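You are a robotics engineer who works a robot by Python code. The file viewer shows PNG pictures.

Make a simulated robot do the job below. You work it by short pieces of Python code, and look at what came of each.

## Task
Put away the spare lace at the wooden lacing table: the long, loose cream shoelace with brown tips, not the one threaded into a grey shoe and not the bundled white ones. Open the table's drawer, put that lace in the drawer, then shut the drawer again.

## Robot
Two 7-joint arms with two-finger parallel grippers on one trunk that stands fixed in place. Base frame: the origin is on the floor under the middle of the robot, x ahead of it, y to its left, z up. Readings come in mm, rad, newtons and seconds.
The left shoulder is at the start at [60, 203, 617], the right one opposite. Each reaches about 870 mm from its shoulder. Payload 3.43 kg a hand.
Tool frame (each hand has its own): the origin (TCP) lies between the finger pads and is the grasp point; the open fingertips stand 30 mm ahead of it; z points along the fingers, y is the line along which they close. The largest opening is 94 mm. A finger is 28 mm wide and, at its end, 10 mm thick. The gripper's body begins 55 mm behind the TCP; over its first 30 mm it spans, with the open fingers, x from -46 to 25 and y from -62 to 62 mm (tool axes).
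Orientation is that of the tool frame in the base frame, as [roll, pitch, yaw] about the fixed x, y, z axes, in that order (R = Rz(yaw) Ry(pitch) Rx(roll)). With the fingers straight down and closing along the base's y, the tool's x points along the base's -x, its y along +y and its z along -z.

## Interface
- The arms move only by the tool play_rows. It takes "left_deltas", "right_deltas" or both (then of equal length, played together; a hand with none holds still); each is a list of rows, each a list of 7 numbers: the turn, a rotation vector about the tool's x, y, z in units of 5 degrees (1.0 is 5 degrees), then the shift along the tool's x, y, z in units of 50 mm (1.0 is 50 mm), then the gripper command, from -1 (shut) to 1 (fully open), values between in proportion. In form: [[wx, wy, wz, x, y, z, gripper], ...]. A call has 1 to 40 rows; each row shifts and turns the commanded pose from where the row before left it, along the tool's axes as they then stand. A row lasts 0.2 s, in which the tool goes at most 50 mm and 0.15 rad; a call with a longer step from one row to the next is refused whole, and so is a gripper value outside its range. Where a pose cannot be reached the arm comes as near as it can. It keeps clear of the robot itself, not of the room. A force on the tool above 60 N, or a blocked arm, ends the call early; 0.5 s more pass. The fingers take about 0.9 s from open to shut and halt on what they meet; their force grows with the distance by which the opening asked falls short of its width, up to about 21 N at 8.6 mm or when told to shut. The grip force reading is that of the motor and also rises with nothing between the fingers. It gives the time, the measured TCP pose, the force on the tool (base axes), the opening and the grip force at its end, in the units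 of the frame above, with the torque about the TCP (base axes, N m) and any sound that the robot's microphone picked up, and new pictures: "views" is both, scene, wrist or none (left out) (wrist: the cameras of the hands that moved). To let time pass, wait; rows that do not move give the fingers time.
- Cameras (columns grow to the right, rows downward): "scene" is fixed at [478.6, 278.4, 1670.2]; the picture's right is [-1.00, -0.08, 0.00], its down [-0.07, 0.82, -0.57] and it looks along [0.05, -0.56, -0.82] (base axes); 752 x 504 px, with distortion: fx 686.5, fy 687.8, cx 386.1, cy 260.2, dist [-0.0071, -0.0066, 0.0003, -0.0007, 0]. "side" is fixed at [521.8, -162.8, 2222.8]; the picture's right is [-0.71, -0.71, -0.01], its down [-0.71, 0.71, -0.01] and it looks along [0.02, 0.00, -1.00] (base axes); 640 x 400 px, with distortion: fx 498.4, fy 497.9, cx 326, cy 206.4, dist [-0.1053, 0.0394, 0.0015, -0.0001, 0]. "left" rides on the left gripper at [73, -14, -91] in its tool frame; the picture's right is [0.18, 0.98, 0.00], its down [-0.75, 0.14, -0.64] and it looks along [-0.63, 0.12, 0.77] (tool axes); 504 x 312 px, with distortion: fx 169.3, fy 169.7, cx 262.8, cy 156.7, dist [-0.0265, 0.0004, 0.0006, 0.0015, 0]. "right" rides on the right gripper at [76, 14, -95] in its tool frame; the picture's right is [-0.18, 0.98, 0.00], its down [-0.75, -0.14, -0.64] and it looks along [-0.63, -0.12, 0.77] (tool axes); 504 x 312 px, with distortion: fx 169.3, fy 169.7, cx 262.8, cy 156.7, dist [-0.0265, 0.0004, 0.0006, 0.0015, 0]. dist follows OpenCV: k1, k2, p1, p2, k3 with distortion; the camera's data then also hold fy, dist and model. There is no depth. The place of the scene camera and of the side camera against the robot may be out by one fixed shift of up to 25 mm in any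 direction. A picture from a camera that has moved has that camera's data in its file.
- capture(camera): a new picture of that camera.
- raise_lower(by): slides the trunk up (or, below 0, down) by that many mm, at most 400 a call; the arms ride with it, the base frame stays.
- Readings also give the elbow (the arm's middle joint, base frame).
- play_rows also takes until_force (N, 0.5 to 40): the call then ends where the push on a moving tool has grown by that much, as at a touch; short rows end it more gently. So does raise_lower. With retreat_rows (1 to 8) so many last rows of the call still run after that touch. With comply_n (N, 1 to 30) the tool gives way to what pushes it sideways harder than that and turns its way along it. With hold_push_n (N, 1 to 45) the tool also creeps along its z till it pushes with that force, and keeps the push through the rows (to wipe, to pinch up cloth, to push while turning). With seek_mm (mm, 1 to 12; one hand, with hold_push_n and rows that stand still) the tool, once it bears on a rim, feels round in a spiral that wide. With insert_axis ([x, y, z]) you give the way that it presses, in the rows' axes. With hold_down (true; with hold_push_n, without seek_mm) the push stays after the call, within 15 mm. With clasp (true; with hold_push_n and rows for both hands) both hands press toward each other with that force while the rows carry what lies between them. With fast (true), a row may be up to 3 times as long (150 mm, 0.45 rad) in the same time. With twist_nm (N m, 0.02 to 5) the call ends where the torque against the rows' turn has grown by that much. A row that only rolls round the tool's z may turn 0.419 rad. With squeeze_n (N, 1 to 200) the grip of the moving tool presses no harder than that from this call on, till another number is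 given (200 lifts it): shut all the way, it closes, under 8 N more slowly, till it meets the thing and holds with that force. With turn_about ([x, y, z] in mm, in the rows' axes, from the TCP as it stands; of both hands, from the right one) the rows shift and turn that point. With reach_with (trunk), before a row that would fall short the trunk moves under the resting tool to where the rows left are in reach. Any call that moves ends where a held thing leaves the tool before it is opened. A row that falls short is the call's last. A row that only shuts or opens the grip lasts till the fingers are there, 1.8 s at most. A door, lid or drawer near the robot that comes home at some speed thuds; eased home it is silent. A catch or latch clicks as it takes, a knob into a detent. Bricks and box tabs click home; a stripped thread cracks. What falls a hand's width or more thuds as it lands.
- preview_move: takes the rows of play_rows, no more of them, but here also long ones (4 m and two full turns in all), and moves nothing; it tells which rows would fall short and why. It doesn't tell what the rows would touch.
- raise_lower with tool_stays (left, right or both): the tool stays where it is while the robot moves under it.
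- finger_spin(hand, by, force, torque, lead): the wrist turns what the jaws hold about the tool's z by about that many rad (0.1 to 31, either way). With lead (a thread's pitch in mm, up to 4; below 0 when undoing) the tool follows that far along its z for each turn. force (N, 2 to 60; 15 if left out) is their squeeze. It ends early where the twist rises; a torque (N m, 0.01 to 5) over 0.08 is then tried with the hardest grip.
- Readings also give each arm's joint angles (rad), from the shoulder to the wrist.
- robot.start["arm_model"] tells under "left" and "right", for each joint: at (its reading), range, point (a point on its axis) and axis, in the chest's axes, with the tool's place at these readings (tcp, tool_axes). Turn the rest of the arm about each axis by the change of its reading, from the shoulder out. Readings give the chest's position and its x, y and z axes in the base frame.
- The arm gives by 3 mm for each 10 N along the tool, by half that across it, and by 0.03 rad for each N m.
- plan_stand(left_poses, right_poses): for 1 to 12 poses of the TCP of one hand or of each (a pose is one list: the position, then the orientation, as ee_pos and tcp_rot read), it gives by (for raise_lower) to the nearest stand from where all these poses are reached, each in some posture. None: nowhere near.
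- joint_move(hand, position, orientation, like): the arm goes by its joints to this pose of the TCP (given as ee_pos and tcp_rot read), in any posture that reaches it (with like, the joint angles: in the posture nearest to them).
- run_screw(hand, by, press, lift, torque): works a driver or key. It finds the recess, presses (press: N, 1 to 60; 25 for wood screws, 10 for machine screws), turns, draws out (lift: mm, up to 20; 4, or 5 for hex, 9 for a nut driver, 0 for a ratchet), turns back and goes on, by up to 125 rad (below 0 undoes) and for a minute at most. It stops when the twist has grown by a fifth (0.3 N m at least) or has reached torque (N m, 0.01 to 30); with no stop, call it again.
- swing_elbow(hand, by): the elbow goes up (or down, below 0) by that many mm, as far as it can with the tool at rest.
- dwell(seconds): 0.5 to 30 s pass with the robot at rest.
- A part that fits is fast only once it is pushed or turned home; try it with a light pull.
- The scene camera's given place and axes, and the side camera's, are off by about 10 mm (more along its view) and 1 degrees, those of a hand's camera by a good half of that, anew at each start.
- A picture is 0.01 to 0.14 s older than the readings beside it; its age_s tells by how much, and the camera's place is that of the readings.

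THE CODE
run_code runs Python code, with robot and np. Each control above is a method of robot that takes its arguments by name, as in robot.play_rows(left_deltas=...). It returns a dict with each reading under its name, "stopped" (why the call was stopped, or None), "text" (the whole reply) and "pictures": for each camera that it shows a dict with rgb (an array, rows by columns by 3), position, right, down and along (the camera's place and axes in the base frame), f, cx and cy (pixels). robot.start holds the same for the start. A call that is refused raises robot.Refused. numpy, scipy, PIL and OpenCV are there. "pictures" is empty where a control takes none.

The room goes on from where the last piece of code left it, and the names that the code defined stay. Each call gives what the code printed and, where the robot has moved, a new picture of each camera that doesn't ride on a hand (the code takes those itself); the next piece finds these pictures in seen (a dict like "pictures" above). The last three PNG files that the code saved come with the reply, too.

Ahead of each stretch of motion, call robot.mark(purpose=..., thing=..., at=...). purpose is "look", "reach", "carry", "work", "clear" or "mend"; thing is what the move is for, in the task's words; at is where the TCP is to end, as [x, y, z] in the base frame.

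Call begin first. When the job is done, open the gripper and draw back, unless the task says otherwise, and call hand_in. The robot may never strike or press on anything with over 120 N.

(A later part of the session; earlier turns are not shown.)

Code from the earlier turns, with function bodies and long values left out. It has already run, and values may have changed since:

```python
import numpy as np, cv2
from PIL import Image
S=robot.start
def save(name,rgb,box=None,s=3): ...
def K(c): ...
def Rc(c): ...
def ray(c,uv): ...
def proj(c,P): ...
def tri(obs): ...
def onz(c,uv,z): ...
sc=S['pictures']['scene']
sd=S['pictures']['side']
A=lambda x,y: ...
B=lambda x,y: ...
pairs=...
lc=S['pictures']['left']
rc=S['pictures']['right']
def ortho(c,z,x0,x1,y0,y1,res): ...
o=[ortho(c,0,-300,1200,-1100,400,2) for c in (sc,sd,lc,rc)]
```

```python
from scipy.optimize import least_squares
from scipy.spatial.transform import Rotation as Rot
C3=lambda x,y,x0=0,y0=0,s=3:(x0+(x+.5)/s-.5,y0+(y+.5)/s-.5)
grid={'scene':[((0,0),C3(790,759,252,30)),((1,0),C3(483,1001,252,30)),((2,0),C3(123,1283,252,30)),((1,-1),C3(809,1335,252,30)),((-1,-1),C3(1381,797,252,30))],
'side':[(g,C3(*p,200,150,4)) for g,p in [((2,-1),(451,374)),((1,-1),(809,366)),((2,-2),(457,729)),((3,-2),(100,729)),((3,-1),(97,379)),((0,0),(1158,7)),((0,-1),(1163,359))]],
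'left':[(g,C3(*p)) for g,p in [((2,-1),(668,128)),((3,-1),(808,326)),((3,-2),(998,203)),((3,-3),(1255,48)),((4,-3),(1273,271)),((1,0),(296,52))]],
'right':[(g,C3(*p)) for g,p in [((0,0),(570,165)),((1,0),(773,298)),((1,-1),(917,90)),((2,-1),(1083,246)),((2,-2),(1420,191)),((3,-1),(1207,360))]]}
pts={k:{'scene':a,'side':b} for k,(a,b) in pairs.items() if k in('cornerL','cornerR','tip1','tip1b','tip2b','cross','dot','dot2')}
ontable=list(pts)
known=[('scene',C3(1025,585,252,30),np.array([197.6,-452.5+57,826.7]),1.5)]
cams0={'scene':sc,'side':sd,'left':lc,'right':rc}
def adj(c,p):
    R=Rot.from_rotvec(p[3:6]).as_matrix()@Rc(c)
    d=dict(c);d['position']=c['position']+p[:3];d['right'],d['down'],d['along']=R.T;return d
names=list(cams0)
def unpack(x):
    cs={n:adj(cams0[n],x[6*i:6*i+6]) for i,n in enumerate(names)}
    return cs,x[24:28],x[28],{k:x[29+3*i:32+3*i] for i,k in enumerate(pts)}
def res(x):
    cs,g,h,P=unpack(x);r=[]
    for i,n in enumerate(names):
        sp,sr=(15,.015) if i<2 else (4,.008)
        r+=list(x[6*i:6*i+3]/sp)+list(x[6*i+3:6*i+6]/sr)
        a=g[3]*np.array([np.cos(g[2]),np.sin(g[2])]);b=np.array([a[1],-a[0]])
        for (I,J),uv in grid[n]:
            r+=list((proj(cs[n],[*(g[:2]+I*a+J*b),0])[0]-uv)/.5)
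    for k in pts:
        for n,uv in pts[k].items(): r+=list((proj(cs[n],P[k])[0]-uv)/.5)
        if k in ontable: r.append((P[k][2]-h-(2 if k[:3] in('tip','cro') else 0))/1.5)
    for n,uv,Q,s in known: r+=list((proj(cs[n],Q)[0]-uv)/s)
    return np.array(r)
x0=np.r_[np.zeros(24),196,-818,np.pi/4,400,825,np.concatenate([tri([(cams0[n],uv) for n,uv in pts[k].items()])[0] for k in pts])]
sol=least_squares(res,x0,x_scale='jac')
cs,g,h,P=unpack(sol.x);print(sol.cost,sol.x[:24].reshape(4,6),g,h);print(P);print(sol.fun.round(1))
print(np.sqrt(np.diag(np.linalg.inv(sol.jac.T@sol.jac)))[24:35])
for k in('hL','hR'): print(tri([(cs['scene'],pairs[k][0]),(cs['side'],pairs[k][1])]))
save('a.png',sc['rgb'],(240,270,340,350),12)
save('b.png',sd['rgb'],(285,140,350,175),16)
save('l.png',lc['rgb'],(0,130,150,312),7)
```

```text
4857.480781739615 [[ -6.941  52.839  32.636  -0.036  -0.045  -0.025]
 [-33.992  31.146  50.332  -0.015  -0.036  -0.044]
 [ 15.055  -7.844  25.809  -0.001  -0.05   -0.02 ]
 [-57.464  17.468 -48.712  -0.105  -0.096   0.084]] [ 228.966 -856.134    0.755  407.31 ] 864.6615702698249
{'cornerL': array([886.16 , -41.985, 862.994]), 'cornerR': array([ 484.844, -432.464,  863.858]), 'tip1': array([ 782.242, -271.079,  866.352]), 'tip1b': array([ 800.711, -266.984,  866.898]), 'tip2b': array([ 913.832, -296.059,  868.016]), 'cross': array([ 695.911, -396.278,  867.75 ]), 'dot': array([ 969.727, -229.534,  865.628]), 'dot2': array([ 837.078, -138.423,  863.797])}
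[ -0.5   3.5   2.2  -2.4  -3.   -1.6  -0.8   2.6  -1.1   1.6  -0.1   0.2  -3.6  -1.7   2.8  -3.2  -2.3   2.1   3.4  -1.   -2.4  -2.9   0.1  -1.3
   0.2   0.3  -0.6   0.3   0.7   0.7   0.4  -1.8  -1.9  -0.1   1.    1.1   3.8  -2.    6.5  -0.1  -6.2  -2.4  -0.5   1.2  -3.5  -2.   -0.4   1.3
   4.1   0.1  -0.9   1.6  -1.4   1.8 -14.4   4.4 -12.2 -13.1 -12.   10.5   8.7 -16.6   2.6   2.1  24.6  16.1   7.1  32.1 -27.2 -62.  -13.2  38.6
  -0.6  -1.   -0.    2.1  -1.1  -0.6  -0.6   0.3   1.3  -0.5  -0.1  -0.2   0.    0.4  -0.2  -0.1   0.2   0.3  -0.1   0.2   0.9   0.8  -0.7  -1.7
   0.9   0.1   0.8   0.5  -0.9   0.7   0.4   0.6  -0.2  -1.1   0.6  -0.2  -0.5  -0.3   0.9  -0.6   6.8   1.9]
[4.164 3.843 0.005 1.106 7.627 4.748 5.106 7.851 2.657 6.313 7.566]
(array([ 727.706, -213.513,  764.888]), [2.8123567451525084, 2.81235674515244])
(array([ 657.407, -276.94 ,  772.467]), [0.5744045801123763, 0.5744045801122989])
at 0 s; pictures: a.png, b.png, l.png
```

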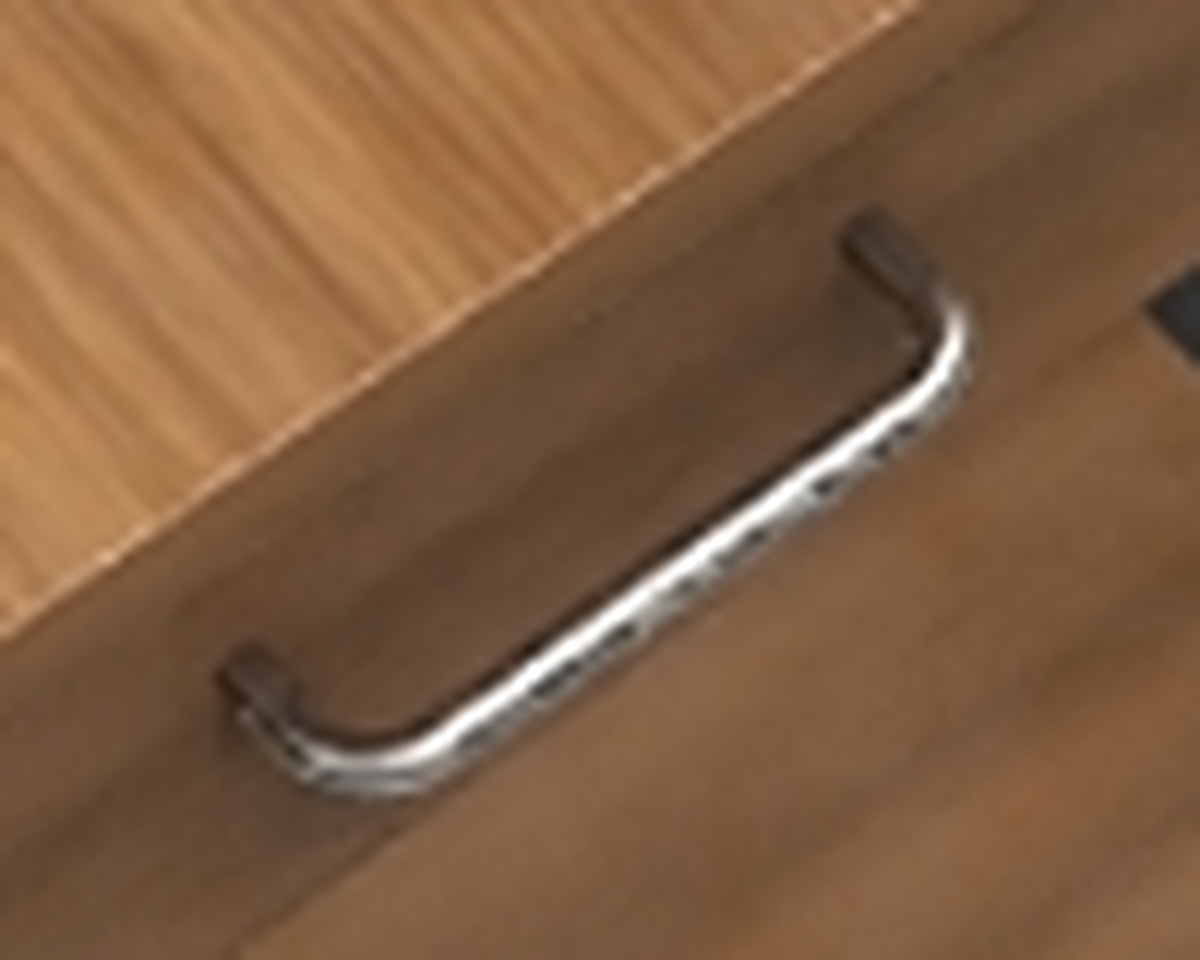

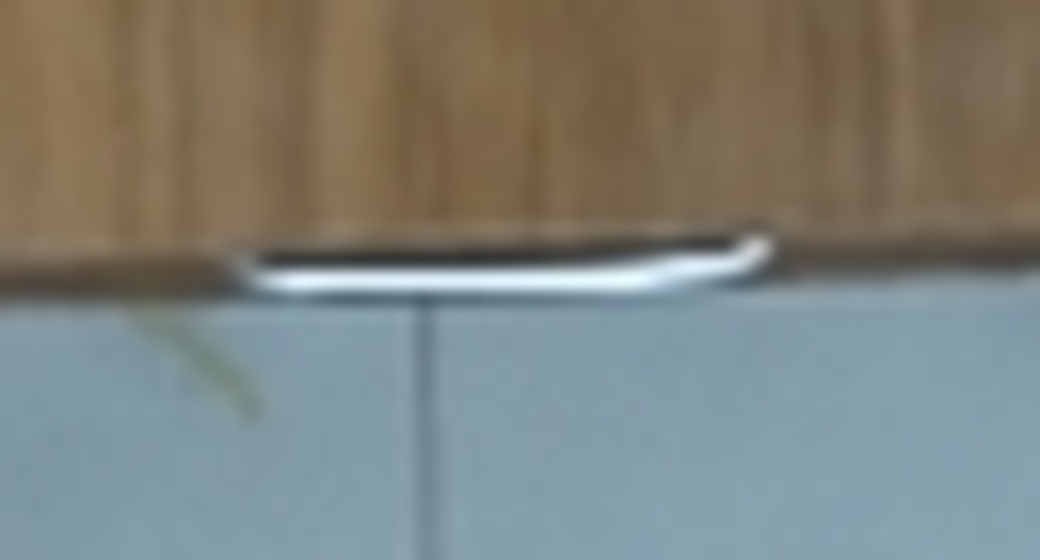

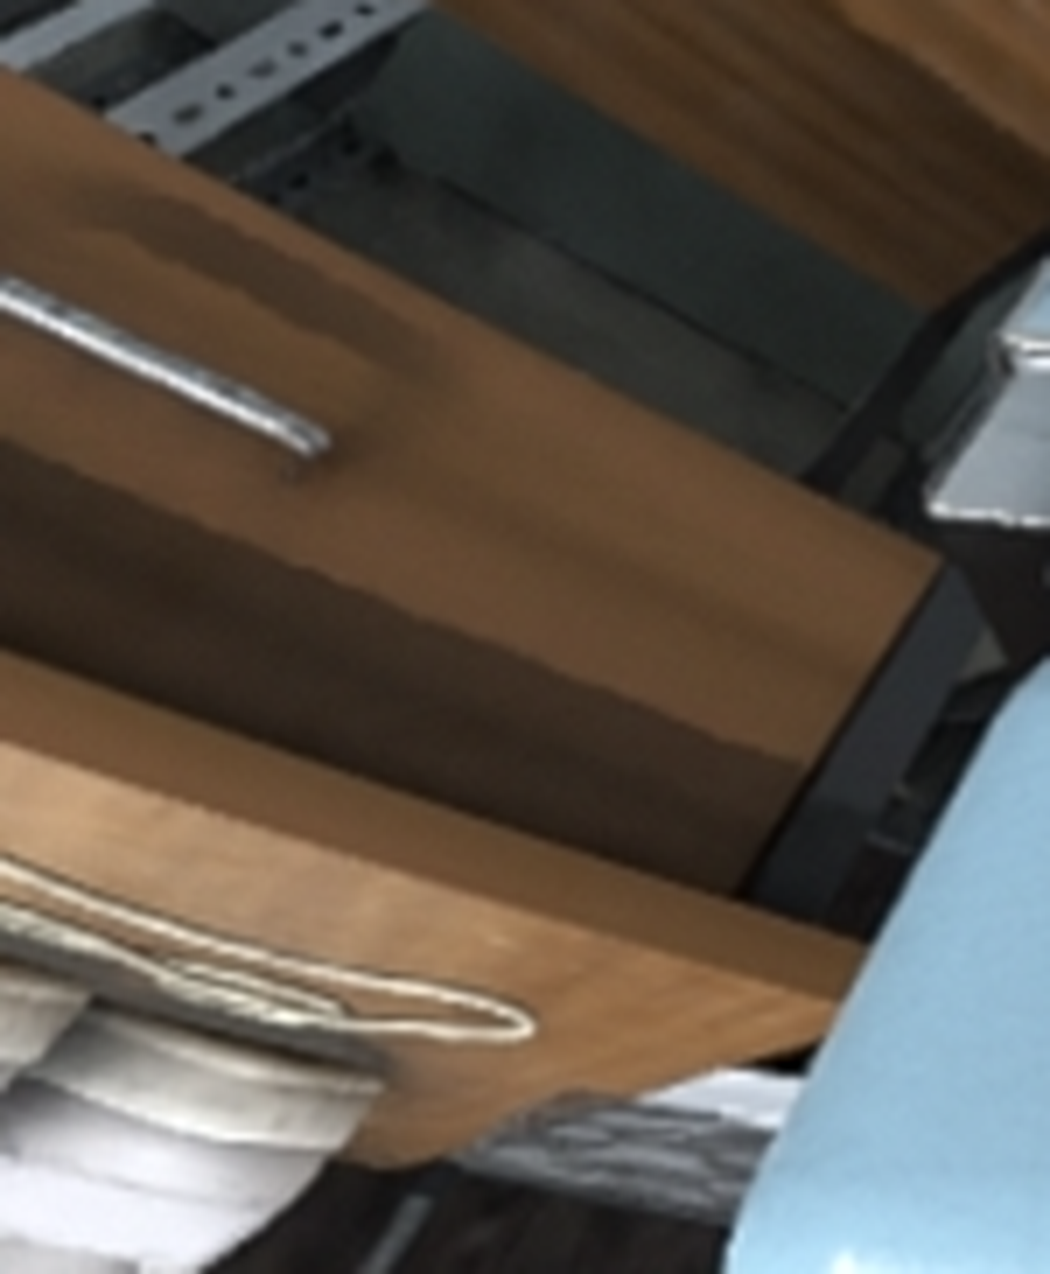

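```python
a=400*np.array([np.cos(np.pi/4),np.sin(np.pi/4)]);b=np.array([a[1],-a[0]])
for n in grid:
    new=[]
    for gi,uv in grid[n]:
        q=onz(cams0[n],uv,0)[:2]-[200,-825];ij=np.array([q@a,q@b])/400**2
        print(n,gi,ij);new.append((tuple(np.round(ij).astype(int)),uv))
    grid[n]=new
pts['dot2']['left']=C3(497,939,0,130,7)
pts['fbl']={'scene':A(457,1115),'left':C3(945,562,0,130,7)}
pts['hLb']={'scene':C3(250,672,240,270,12),'left':C3(295,470,0,130,7)}
x0=np.r_[np.zeros(24),196,-818,np.pi/4,400,825,np.concatenate([tri([(cams0[n],uv) for n,uv in pts[k].items()])[0] for k in pts])]
sol=least_squares(res,x0,x_scale='jac')
cs,g,h,P=unpack(sol.x);print(sol.cost,sol.x[:24].reshape(4,6),g,h);print(P);print(sol.fun.round(1))
print(np.sqrt(np.diag(np.linalg.inv(sol.jac.T@sol.jac)))[24:35])
for k in('hL','hR'): print(tri([(cs['scene'],pairs[k][0]),(cs['side'],pairs[k][1])]))
```

```text
scene (0, 0) [ 0.005 -0.018]
scene (1, 0) [ 0.993 -0.019]
scene (2, 0) [ 1.98  -0.019]
scene (1, -1) [ 0.981 -1.005]
scene (-1, -1) [-0.994 -1.003]
side (2, -1) [ 1.968 -0.956]
side (1, -1) [ 0.97  -0.933]
side (2, -2) [ 1.952 -1.951]
side (3, -2) [ 2.959 -1.96 ]
side (3, -1) [ 2.963 -0.972]
side (0, 0) [-0.02   0.075]
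side (0, -1) [-0.028 -0.916]
left (2, -1) [ 1.977 -1.004]
left (3, -1) [ 2.977 -1.008]
left (3, -2) [ 2.968 -1.975]
left (3, -3) [ 2.985 -2.954]
left (4, -3) [ 3.958 -2.949]
left (1, 0) [ 0.987 -0.038]
right (0, 0) [-0.005 -0.021]
right (1, 0) [ 0.993 -0.024]
right (1, -1) [ 0.998 -1.007]
right (2, -1) [ 2.006 -1.016]
right (2, -2) [ 3.013 -2.022]
right (3, -1) [ 3.034 -1.044]
37.95712493597865 [[-10.126  12.702   2.255  -0.009  -0.005  -0.007]
 [ -9.547   3.553  -8.68    0.005   0.005  -0.02 ]
 [ -3.753  -6.142  12.297   0.002   0.004   0.005]
 [  0.936  -1.002  -1.775  -0.007   0.01   -0.007]] [ 184.371 -827.777    0.78   397.951] 843.3711431743544
{'cornerL': array([838.678, -38.071, 843.025]), 'cornerR': array([ 460.692, -424.233,  843.235]), 'tip1': array([ 743.066, -259.44 ,  845.087]), 'tip1b': array([ 760.555, -254.927,  845.538]), 'tip2b': array([ 867.847, -278.756,  845.522]), 'cross': array([ 662.78 , -381.673,  845.924]), 'dot': array([ 919.532, -213.847,  843.393]), 'dot2': array([ 793.223, -131.675,  843.244]), 'fbl': array([826.739, -98.451, 688.984]), 'hLb': array([ 704.552, -215.682,  753.708])}
[-0.7  0.8  0.2 -0.6 -0.3 -0.5  0.3 -0.4  0.4 -0.8  0.3 -0.2 -0.5  1.1 -0.5  0.  -0.6  0.2 -0.6  0.3  0.3 -1.3  0.  -0.7  0.   0.7 -0.2 -0.5  1.5
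  0.6 -0.6 -1.  -0.8 -0.3 -0.1  1.2 -0.9 -1.5  3.1  0.3  0.5  0.6  1.   0.3 -2.1 -0.4  1.   0.5  0.7 -1.1  0.1  0.7 -0.5  0.8  0.2 -0.3 -0.4 -0.9
  1.2 -0.8  0.9  1.   0.   1.3  0.9 -1.8 -0.  -0.6  1.2 -0.6 -3.9  1.1 -0.2 -0.2  0.2  0.5 -0.2 -0.2 -0.1  0.2  0.4 -0.1 -0.  -0.2 -0.1  0.3 -0.2
 -0.   0.1  0.2 -0.1  0.1  0.5  0.1 -0.7 -0.5  0.1  0.1  0.4  0.2 -0.5  0.4  0.   0.  -0.  -0.   0.   0.4 -0.3  0.1 -0.1  0.6  0.4 -0.1 -0.4  0.7
 -1.4 -0.5 -0.1  0.1 -0.1 -0.1  0.7 -1.2]
[4.064 3.247 0.004 0.981 3.157 3.398 3.998 3.426 2.393 3.282 3.346]
(array([ 685.595, -203.175,  751.025]), [3.355496685381226, 3.3554966853812562])
(array([ 619.854, -266.252,  757.725]), [0.11969621598608222, 0.11969621598617432])
at 0 s; pictures: none, as the robot has not moved
```

```python
O=(P['cornerL']+P['cornerR'])/2;O[2]=0
U=P['cornerL']-P['cornerR'];U[2]=0;U/=np.linalg.norm(U);N=np.array([-U[1],U[0],0]);Z=np.array([0,0,1.])
T=lambda u,n,z:O+u*U+n*N+z*Z
Ti=lambda p:np.array([(p-O)@U,(p-O)@N,p[2]])
def fix(c,n): return adj(c,sol.x[6*names.index(n):6*names.index(n)+6])
def tortho(c,z,u0=300,u1=-300,n0=-260,n1=60,r=.4,step=50):
    us=np.arange(u0,u1,-r);ns=np.arange(n0,n1,r);UU,NN=np.meshgrid(us,ns)
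    Q=O+UU.reshape(-1,1)*U+NN.reshape(-1,1)*N+z*Z
    q=(Q-c['position'])@Rc(c);uv=proj(c,Q);uv[(q[:,2]<=0)|(np.hypot(q[:,0],q[:,1])>2.2*q[:,2])]=-10
    im=cv2.remap(c['rgb'],uv[:,0].reshape(UU.shape).astype('f4'),uv[:,1].reshape(UU.shape).astype('f4'),cv2.INTER_CUBIC)
    for u in range(-400,401,step):
        for n in range(-400,401,step):
            x,y=int((u0-u)/r),int((n-n0)/r);cv2.circle(im,(x,y),2,(0,0,255),-1);cv2.putText(im,f'{u},{n}',(x+3,y-3),0,.35,(0,255,255))
    return im
Image.fromarray(np.vstack([tortho(cs['scene'],845),tortho(cs['side'],845)])).save('o.png')
print(O,U,N)
for uv in [(250,672),(865,232),(450,750),(680,578),(900,410)]: print(Ti(onz(cs['scene'],C3(*uv,240,270,12),754)))
for uv in [(240,272),(500,274),(775,250)]: print(Ti(onz(cs['side'],C3(*uv,285,140,16),754)))
for uv in [(5,293),(315,442)]:
    o,d=ray(cs['left'],C3(*uv,0,130,7));print(Ti(o+d*((O-o)@N-2)/(d@N)))
def frame(z,y):
    z=np.array(z,float);z/=np.linalg.norm(z);y=np.array(y,float);y=y-z*(y@z);y/=np.linalg.norm(y);return np.array([np.cross(y,z),y,z]).T
rpy=lambda R:list(Rot.from_matrix(R).as_euler('xyz'))
for pd in(0,15,25):
    p=np.radians(pd);RL=frame(-N*np.cos(p)-Z*np.sin(p),-Z)
    print(pd,robot.plan_stand(left_poses=[[*T(0,n,756),*rpy(RL)] for n in(8,100,200,260)])['text'])
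```

```text
[ 649.685 -231.152    0.   ] [0.7   0.715 0.   ] [-0.715  0.7    0.   ]
[ 49.332 -28.203 754.   ]
[-50.47  -29.021 754.   ]
[ 36.836  -2.086 754.   ]
[ -0.263  -2.927 754.   ]
[-37.034  -4.172 754.   ]
[ 48.067  -5.81  754.   ]
[  0.346  -3.857 754.   ]
[-50.214  -6.643 754.   ]
[-21.959  -2.    754.708]
[ 49.341  -2.    755.265]
0 by: 0.0
15 by: 0.0
25 by: 0.0
at 0 s; pictures: scene, side, o.png
```

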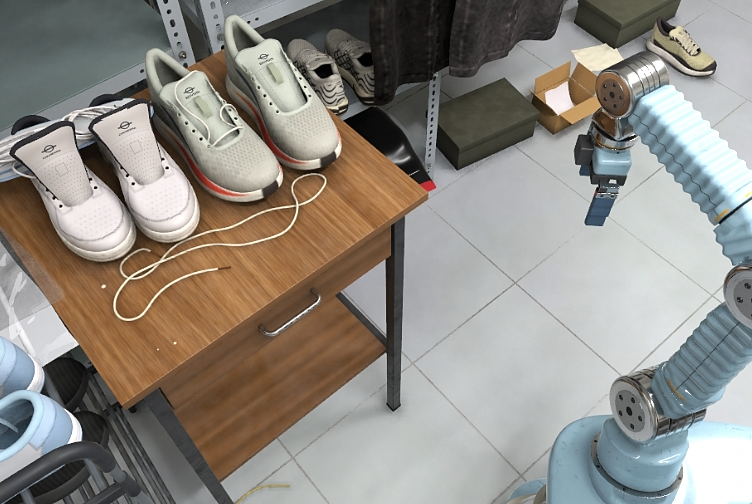

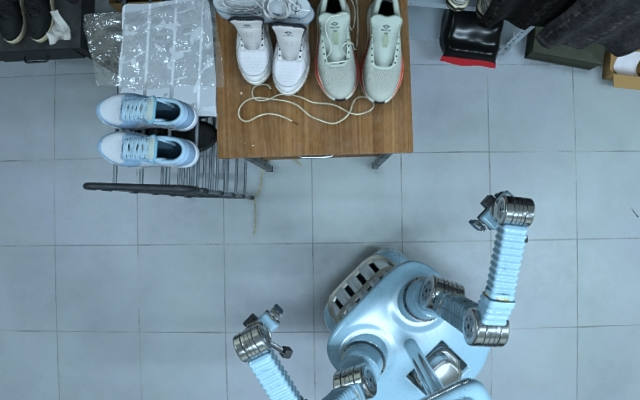

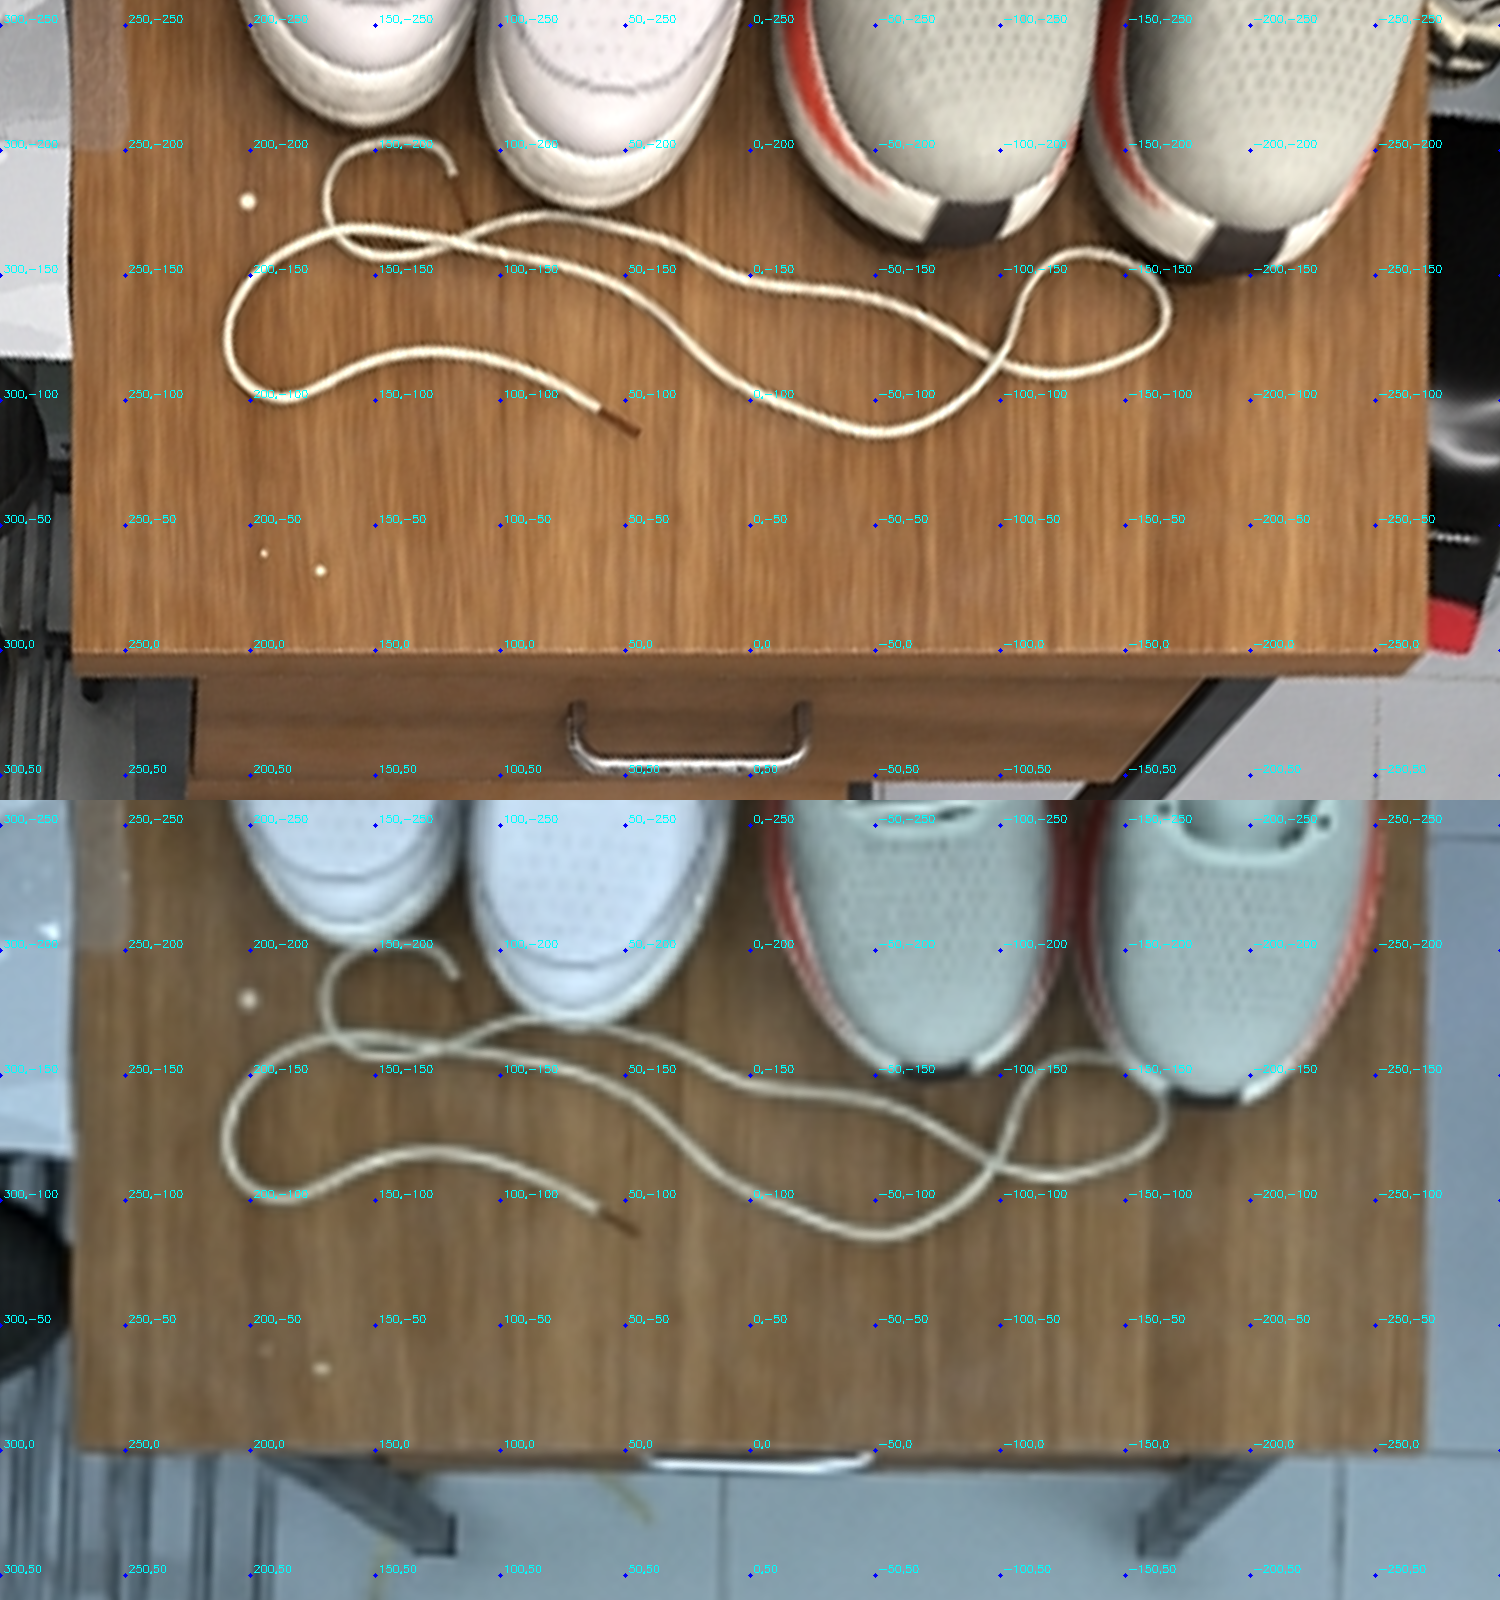

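```python
from scipy.spatial.transform import Slerp
from scipy.interpolate import PchipInterpolator, CubicSpline
last=S
def pose(h,r=None):
    r=r or last;return np.array(r[h+'_ee_pos'],float),Rot.from_euler('xyz',r[h+'_tcp_rot']).as_matrix()
gw=lambda w:float(np.clip(w/47-1,-1,1))
def path(keys,n=None,v=35,w=.12,ease=True):
    # keys: (p,R,g)
    ps=np.array([k[0] for k in keys]);Rs=Rot.from_matrix([k[1] for k in keys]);gs=[k[2] for k in keys]
    d=np.maximum(np.linalg.norm(np.diff(ps,axis=0),axis=1)/v,(Rs[:-1].inv()*Rs[1:]).magnitude()/w)+1e-6
    t=np.r_[0,np.cumsum(d)]
    if n is None:n=int(np.ceil(t[-1]))+(2 if ease else 0)
    wt=np.ones(n)
    if ease and n>=5: wt[[0,-1]]=.35;wt[[1,-2]]=.7
    s=np.minimum(np.cumsum(wt)/wt.sum()*t[-1],t[-1])
    pt=np.array([Ti(p) for p in ps]);pp=[T(*q) for q in PchipInterpolator(t,pt)(s)]
    return [keys[0]]+list(zip(pp,Slerp(t,Rs)(s).as_matrix(),np.interp(s,t,gs)))
def rows(pl):
    out=[]
    for (p0,R0,_),(p1,R1,g) in zip(pl[:-1],pl[1:]):
        out.append([*map(float,Rot.from_matrix(R0.T@R1).as_rotvec()/np.radians(5)),*map(float,R0.T@(p1-p0)/50),float(g)])
    return out
def RR(tilt,az):
    t,a=np.radians([tilt,az]);return frame([np.sin(t)*np.cos(a),np.sin(t)*np.sin(a),-np.cos(t)],[-np.sin(a),np.cos(a),0])
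for u,n in[(27,-145),(10,-134),(-30,-117),(-45,-87)]:
    for tilt in(15,20,25,30,35,40,45):
        R=RR(tilt,-8);p=T(u,n,843)-R@[14,0,30]
        print(u,n,tilt,robot.plan_stand(right_poses=[[*p,*rpy(R)]])['text'][:60])
for dz in(0,70):
  for pd in(0,15,25):
    p=np.radians(pd);RL=frame(-N*np.cos(p)-Z*np.sin(p),-Z)
    pl=path([(*pose('left'),1),(T(0,80,760-dz),RL,0),(T(0,8,756-dz),RL,0)],n=20)+path([(T(0,8,756-dz),RL,0),(T(0,280,756-dz),RL,0)],n=14,ease=False)[1:]
    print(dz,pd,robot.preview_move(left_deltas=rows(pl))['text'])
```

```text
27 -145 15 by: None
27 -145 20 by: None
27 -145 25 by: None
27 -145 30 by: None
27 -145 35 by: None
27 -145 40 by: None
27 -145 45 by: None
10 -134 15 by: None
10 -134 20 by: None
10 -134 25 by: None
10 -134 30 by: None
10 -134 35 by: None
10 -134 40 by: None
10 -134 45 by: None
-30 -117 15 by: None
-30 -117 20 by: None
-30 -117 25 by: None
-30 -117 30 by: None
-30 -117 35 by: None
-30 -117 40 by: None
-30 -117 45 by: None
-45 -87 15 by: None
-45 -87 20 by: None
-45 -87 25 by: None
-45 -87 30 by: None
-45 -87 35 by: None
-45 -87 40 by: None
-45 -87 45 by: 0.0
0 0 every row is in reach
0 15 every row is in reach
0 25 every row is in reach
70 0 every row is in reach
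70 15 every row is in reach
70 25 every row is in reach
at 0 s; pictures: scene, side
```

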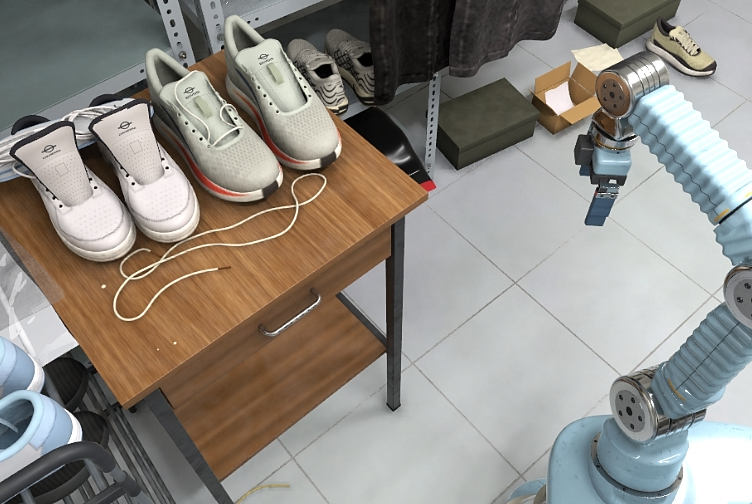

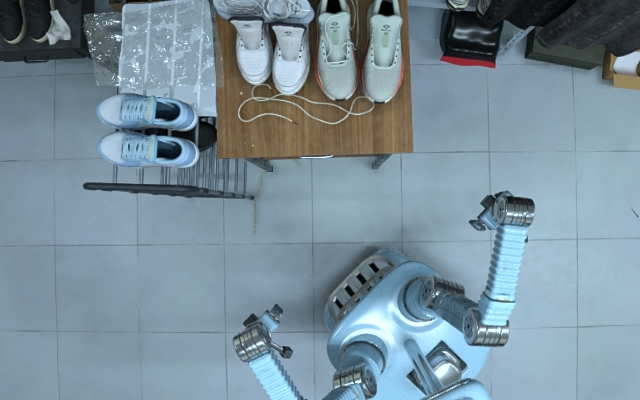

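```python
AM=S['arm_model']
def fk(h,q,chest=None,allp=False):
    m=AM[h];R=np.eye(3);t=np.zeros(3);ps=[]
    for i in range(7):
        a=np.array(m['axis'][i]);p=np.array(m['point'][i]);ps.append(R@p+t)
        Ri=Rot.from_rotvec(a/np.linalg.norm(a)*(q[i]-m['at'][i])).as_matrix()
        t=t+R@(p-Ri@p);R=R@Ri
    c=np.array(last['chest position'] if chest is None else chest)
    if allp:return np.array(ps+[R@m['tcp']+t])+c
    return R@m['tcp']+t+c,R@np.array(m['tool_axes']).T
def ik(h,p,R,q0,chest=None):
    lo,hi=np.array(AM[h]['range']).T
    def f(q):
        a,b=fk(h,q,chest);return np.r_[a-p,300*Rot.from_matrix(b.T@R).as_rotvec(),2*(q-q0)]
    s=least_squares(f,np.clip(q0,lo+.01,hi-.01),bounds=(lo,hi));return s.x,np.linalg.norm(s.fun[:6])
q=np.array(AM['right']['at'])
for e in(0.04,.2,.3,.4,.6,.8):
    q[3]=e;ps=fk('right',q,allp=True);print(e,np.linalg.norm(ps[5]-ps[1]))
for u,n in[(27,-145),(10,-134),(-30,-117),(-45,-87)]:
    for tilt in(20,25,30,35,40,45,50):
        R=RR(tilt,-8);p=T(u,n,843-76)-R@[14,0,30]
        print(u,n,tilt,round(np.linalg.norm(p-205*R[:,2]-[60,-203,617])),robot.preview_move(right_deltas=rows(path([(*pose('right'),1),(p,R,1)],n=20)))['text'][:100])
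```

```text
0.04 661.3467784935403
0.2 664.0153306197102
0.3 663.5295940799156
0.4 661.3879709218478
0.6 652.1627234520369
0.8 636.4322181423689
27 -145 20 754 right hand would fall short: row 15, 16, 17, 18, 19, 20 (row 15: the arm is stretched; short by 19.0
27 -145 25 734 right hand would fall short: row 16, 17, 18, 19, 20 (row 16: the arm is stretched; short by 23.0 mm 
27 -145 30 713 right hand would fall short: row 17, 18, 19, 20 (row 17: the arm is stretched; short by 26.0 mm and 
27 -145 35 693 right hand would fall short: row 18, 19, 20 (row 18: the arm is stretched; short by 23.0 mm and 0.01
27 -145 40 672 right hand would fall short: row 19, 20 (row 19: the arm is stretched; short by 5.0 mm and 0.0 rad; 
27 -145 45 652 every row is in reach
27 -145 50 632 every row is in reach
10 -134 20 738 right hand would fall short: row 16, 17, 18, 19, 20 (row 16: the arm is stretched; short by 31.0 mm 
10 -134 25 717 right hand would fall short: row 17, 18, 19, 20 (row 17: the arm is stretched; short by 33.0 mm and 
10 -134 30 697 right hand would fall short: row 18, 19, 20 (row 18: the arm is stretched; short by 31.0 mm and 0.03
10 -134 35 677 right hand would fall short: row 19, 20 (row 19: the arm is stretched; short by 15.0 mm and 0.017 ra
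10 -134 40 656 every row is in reach
10 -134 45 636 every row is in reach
10 -134 50 616 every row is in reach
-30 -117 20 706 right hand would fall short: row 17, 18, 19, 20 (row 17: the arm is stretched; short by 17.0 mm and 
-30 -117 25 687 right hand would fall short: row 18, 19, 20 (row 18: the arm is stretched; short by 11.0 mm and 0.01
-30 -117 30 666 right hand would fall short: row 20 (row 20: the arm is stretched; short by 5.0 mm and 0.0 rad; the 
-30 -117 35 646 every row is in reach
-30 -117 40 625 every row is in reach
-30 -117 45 605 every row is in reach
-30 -117 50 585 every row is in reach
-45 -87 20 678 right hand would fall short: row 19, 20 (row 19: the arm is stretched; short by 19.0 mm and 0.017 ra
-45 -87 25 659 every row is in reach
-45 -87 30 638 every row is in reach
-45 -87 35 618 every row is in reach
-45 -87 40 598 every row is in reach
-45 -87 45 577 every row is in reach
-45 -87 50 557 every row is in reach
at 0 s; pictures: scene, side
```

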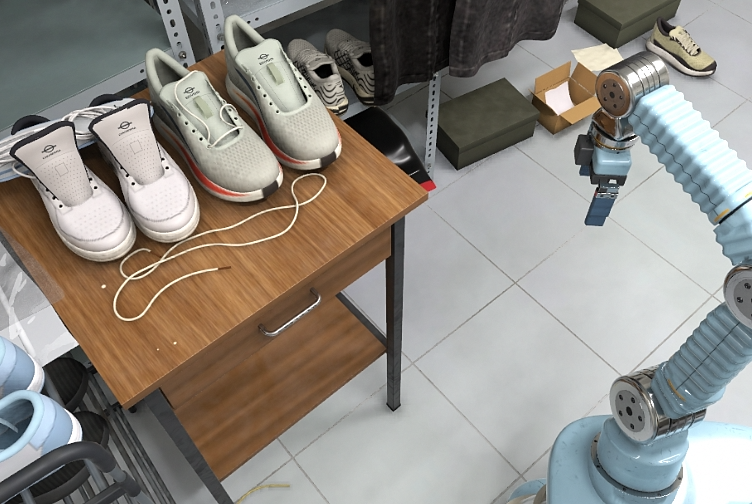

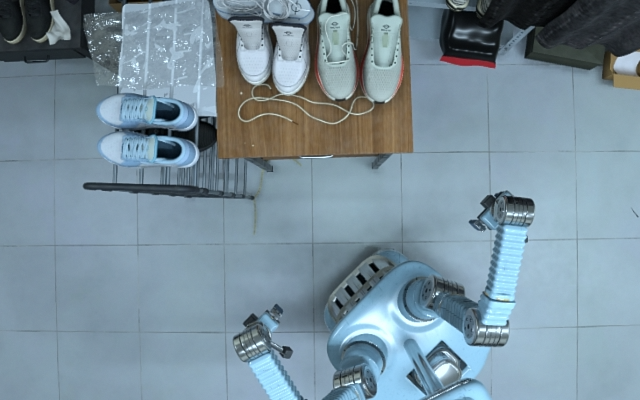

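```python
def show(r,hs=('left','right')):
    global last;last=r
    print('stopped',r['stopped'],'clock',r['clock'],'chest',r['chest position'])
    for h in hs:
        print(h,'T',Ti(np.array(r[h+'_ee_pos'])),'F',r[h+'_contact_force'],'M',r[h+'_wrist_torque'],'w',r[h+'_gripper_width'],'g',r[h+'_grasp_force'],'q',r[h+'_joint angles'])
pd=np.radians(8);RL=frame(-N*np.cos(pd)-Z*np.sin(pd),-Z)
robot.mark(purpose='reach',thing="the table's drawer handle",at=list(map(float,T(0,11,756))))
r=robot.raise_lower(by=76);show(r)
pl=path([(*pose('left'),1),(T(20,190,800),Slerp([0,1],Rot.from_matrix([pose('left')[1],RL]))(.8).as_matrix(),gw(50)),(T(0,65,762),RL,gw(42))],v=38)
print(len(pl),robot.preview_move(left_deltas=rows(pl))['text'])
r=robot.play_rows(left_deltas=rows(pl),views='both');show(r);print(r['text'])
save('l.png',r['pictures']['left']['rgb']);save('a.png',r['pictures']['scene']['rgb'],(220,250,460,450),6)
```

```text
stopped None clock 1.5 chest [0.9, -0.2, 691.7]
left T [152.386 464.406 930.9  ] F [0.1, -0.3, 0.4] M [-0.02, 0.0, 0.02] w 94.1 g 0.1 q [-0.368, 0.148, 0.035, 1.267, -0.34, 1.852, 0.33]
right T [-475.354  166.483  931.4  ] F [-0.1, -0.1, 0.4] M [0.0, -0.02, 0.03] w 93.8 g 0.0 q [1.103, -0.447, 0.243, 1.52, -0.122, 1.785, -0.913]
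18 every row is in reach
stopped None clock 6.0 chest [1.3, -0.6, 691.7]
left T [  0.609  65.643 765.2  ] F [0.3, -0.1, 0.4] M [-0.01, -0.02, 0.0] w 43.1 g 0.1 q [0.047, 0.955, 0.93, 1.756, 0.335, -0.562, 0.316]
right T [-475.853  166.135  932.2  ] F [0.4, -0.4, 0.1] M [-0.01, 0.0, 0.0] w 93.8 g 0.0 q [1.103, -0.449, 0.241, 1.518, -0.122, 1.787, -0.913]
clock: 6.0
left_ee_pos: [603.2, -184.8, 765.2]
left_tcp_rot: [-1.714, 0.002, -2.348]
left_contact_force: [0.3, -0.1, 0.4]
left_wrist_torque: [-0.01, -0.02, 0.0]
left_gripper_width: 43.1
left_grasp_force: 0.1
left_joint angles: [0.047, 0.955, 0.93, 1.756, 0.335, -0.562, 0.316]
left_elbow: [352.1, 249.9, 867.3]
right_ee_pos: [198.1, -455.0, 932.2]
right_tcp_rot: [3.141, -0.002, 3.141]
right_contact_force: [0.4, -0.4, 0.1]
right_wrist_torque: [-0.01, 0.0, 0.0]
right_gripper_width: 93.8
right_grasp_force: 0.0
right_joint angles: [1.103, -0.449, 0.241, 1.518, -0.122, 1.787, -0.913]
right_elbow: [12.3, -212.0, 1034.7]
left joints allow a turn about the tool's z of: [6.283, -4.189]
trunk travel left (down, up): [-248.0, 2.0]
chest position: [1.3, -0.6, 691.7]
chest axes: [[1.0, -0.0001, -0.0019], [0.0001, 1.0, 0.0009], [0.0019, -0.0009, 1.0]]
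at 6 s; pictures: scene, side, l.png, a.png
```

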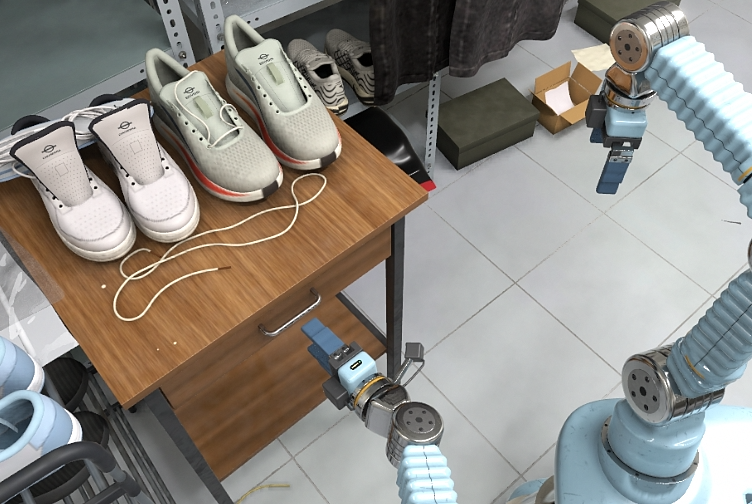

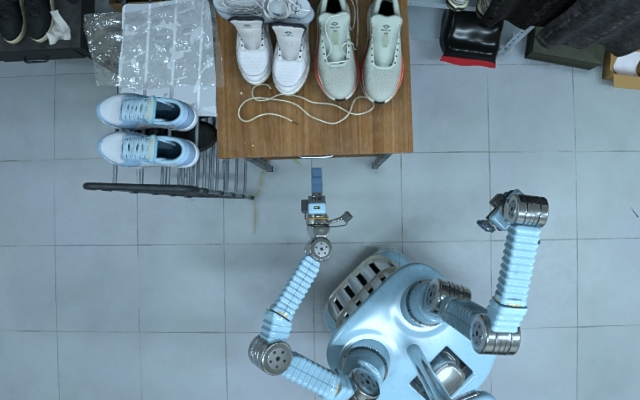

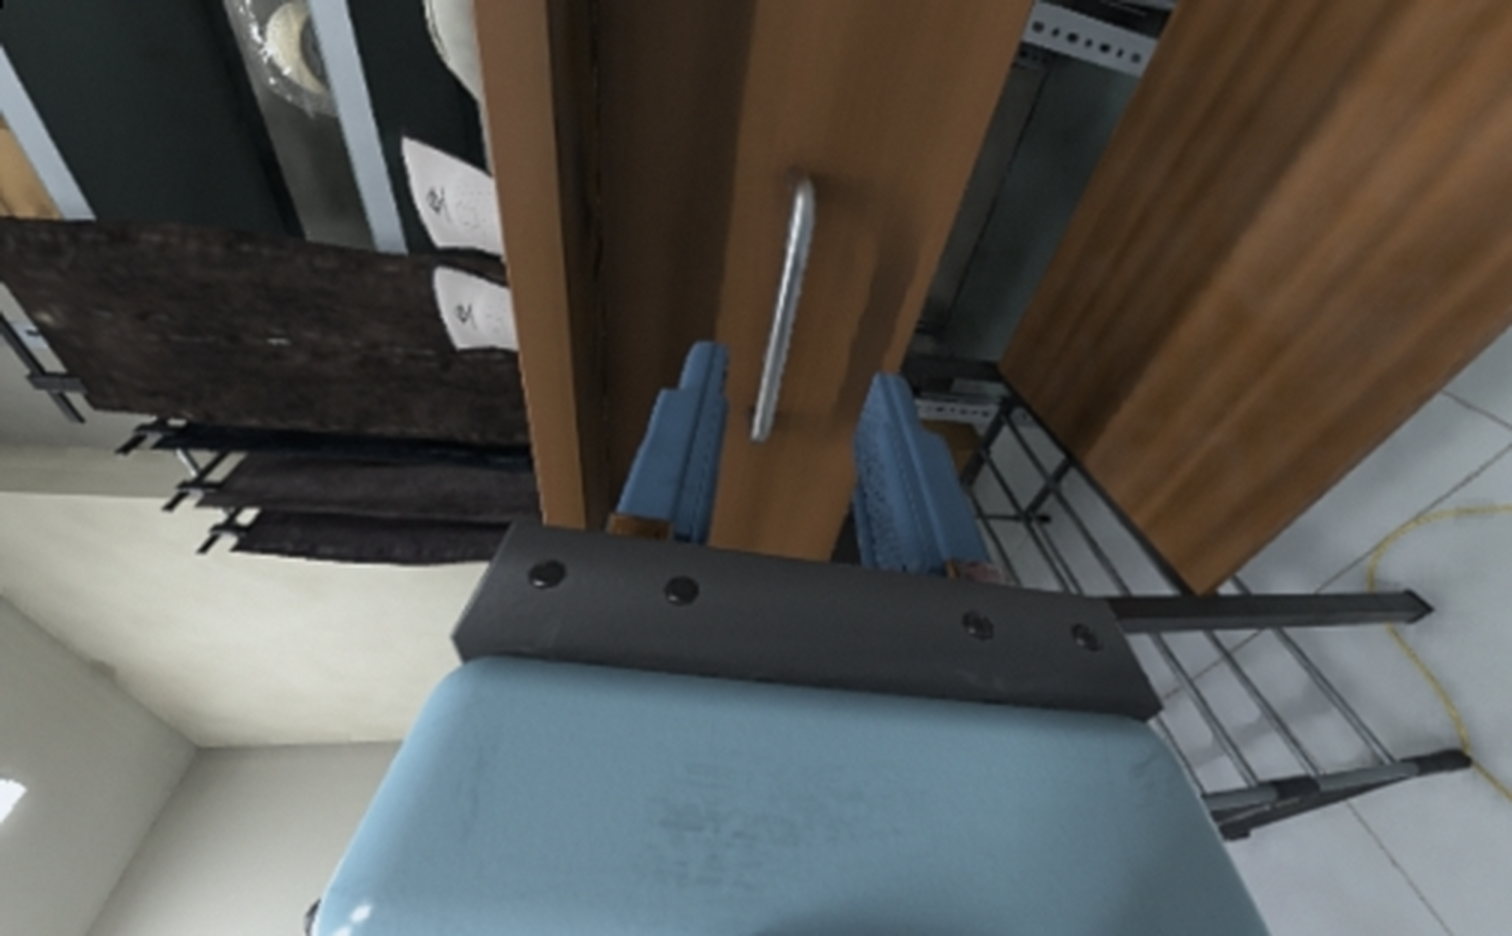

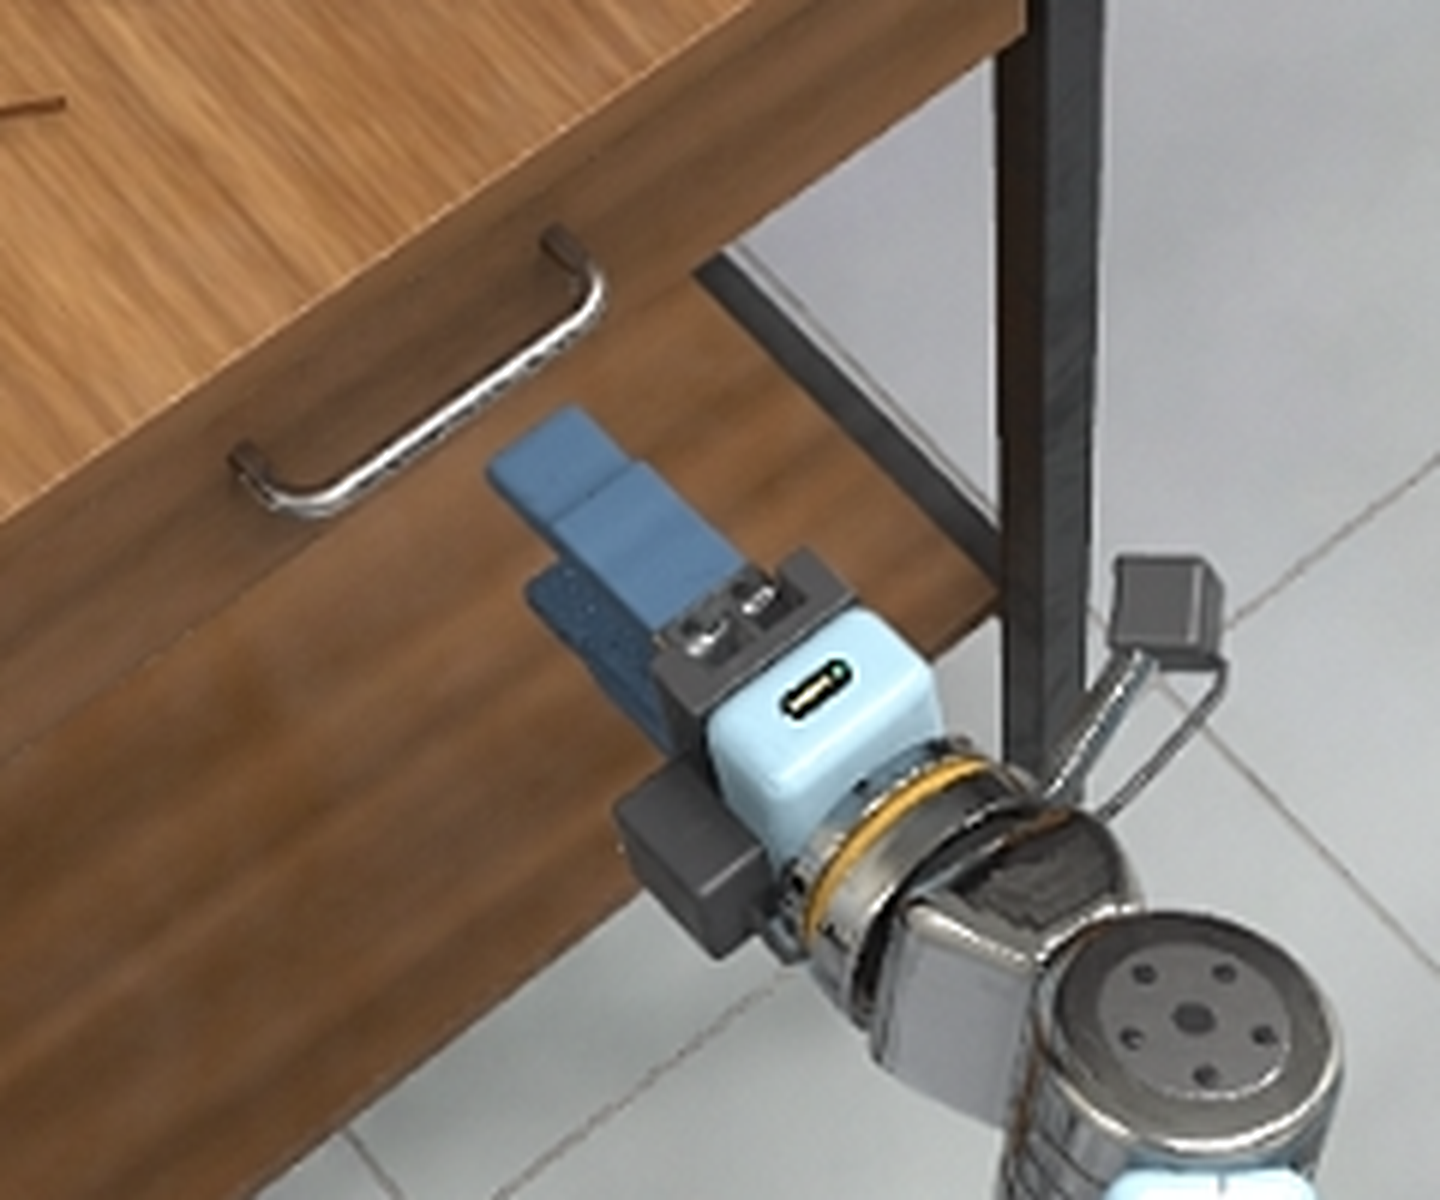

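```python
r1=r;p,R=pose('left');w=r['left_gripper_width']/2
for q in[(-14,-w-10,30),(14,-w-10,30),(-14,w,30)]:
    print(q,(proj(cs['scene'],p+R@q)[0]-[220,250]+.5)*6-.5,(proj(cs['side'],p+R@q)[0]-[285,140]+.5)*12-.5,(proj(r['pictures']['left'],p+R@q)[0]+.5)*3-.5)
for q in[(14,-w-5,30),(14,w+5,30)]: print((proj(r['pictures']['left'],p+R@q)[0]+.5)*3-.5)
def onn(c,uv,n):
    o,d=ray(c,uv);return Ti(o+d*((O-o)@N+n)/(d@N))
c=r['pictures']['left']
for uv,n in[((803,210),-3),((785,310),-3),((761,435),-3),((500,230),0),((562,230),0),((598,230),-28),((955,230),-28)]: print(onn(c,C3(*uv),n))
save('b.png',r['pictures']['side']['rgb'],(285,140,365,230),12)
```

```text
(-14, -31.55, 30) [478.886 455.562] [314.358 338.645] [668.874 419.448]
(14, -31.55, 30) [569.513 390.421] [431.839 335.159] [673.001 328.056]
(-14, 21.55, 30) [518.719 578.149] [324.167 386.427] [849.478 446.723]
[692.994 331.431]
[895.378 366.228]
[-37.589  -3.    757.643]
[ -7.332  -3.    757.414]
[ 43.308  -3.    757.689]
[-21.726  -0.    839.163]
[-23.811  -0.    823.221]
[-16.523 -28.    817.998]
[-34.004 -28.    696.692]
Traceback (most recent call last):
  File "code10", line 9, in <module>
    save('b.png',r['pictures']['side']['rgb'],(285,140,365,230),12)
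                 ~~~~~~~~~~~~~^^^^^^^^
KeyError: 'side'
at 6 s; pictures: none, as the robot has not moved
```

```python
p,R=pose('left')
pl=path([(p,R,gw(42)),(T(0,10.5,758.5),RL,gw(36))],n=5)
rw=rows(pl)+[[0,0,0,0,0,0,-1]]
r=robot.play_rows(left_deltas=rw,views='both');show(r,['left'])
save('l.png',r['pictures']['left']['rgb']);save('a.png',r['pictures']['scene']['rgb'],(220,250,400,400),6)
```

```text
stopped None clock 8.1 chest [1.1, -0.7, 691.8]
left T [ -1.123   9.514 761.9  ] F [1.8, -0.8, 6.6] M [-0.13, 0.0, 0.05] w 7.7 g 21.0 q [-0.077, 1.063, 0.866, 1.52, 0.351, -0.494, 0.272]
at 8 s; pictures: scene, side, l.png, a.png
```

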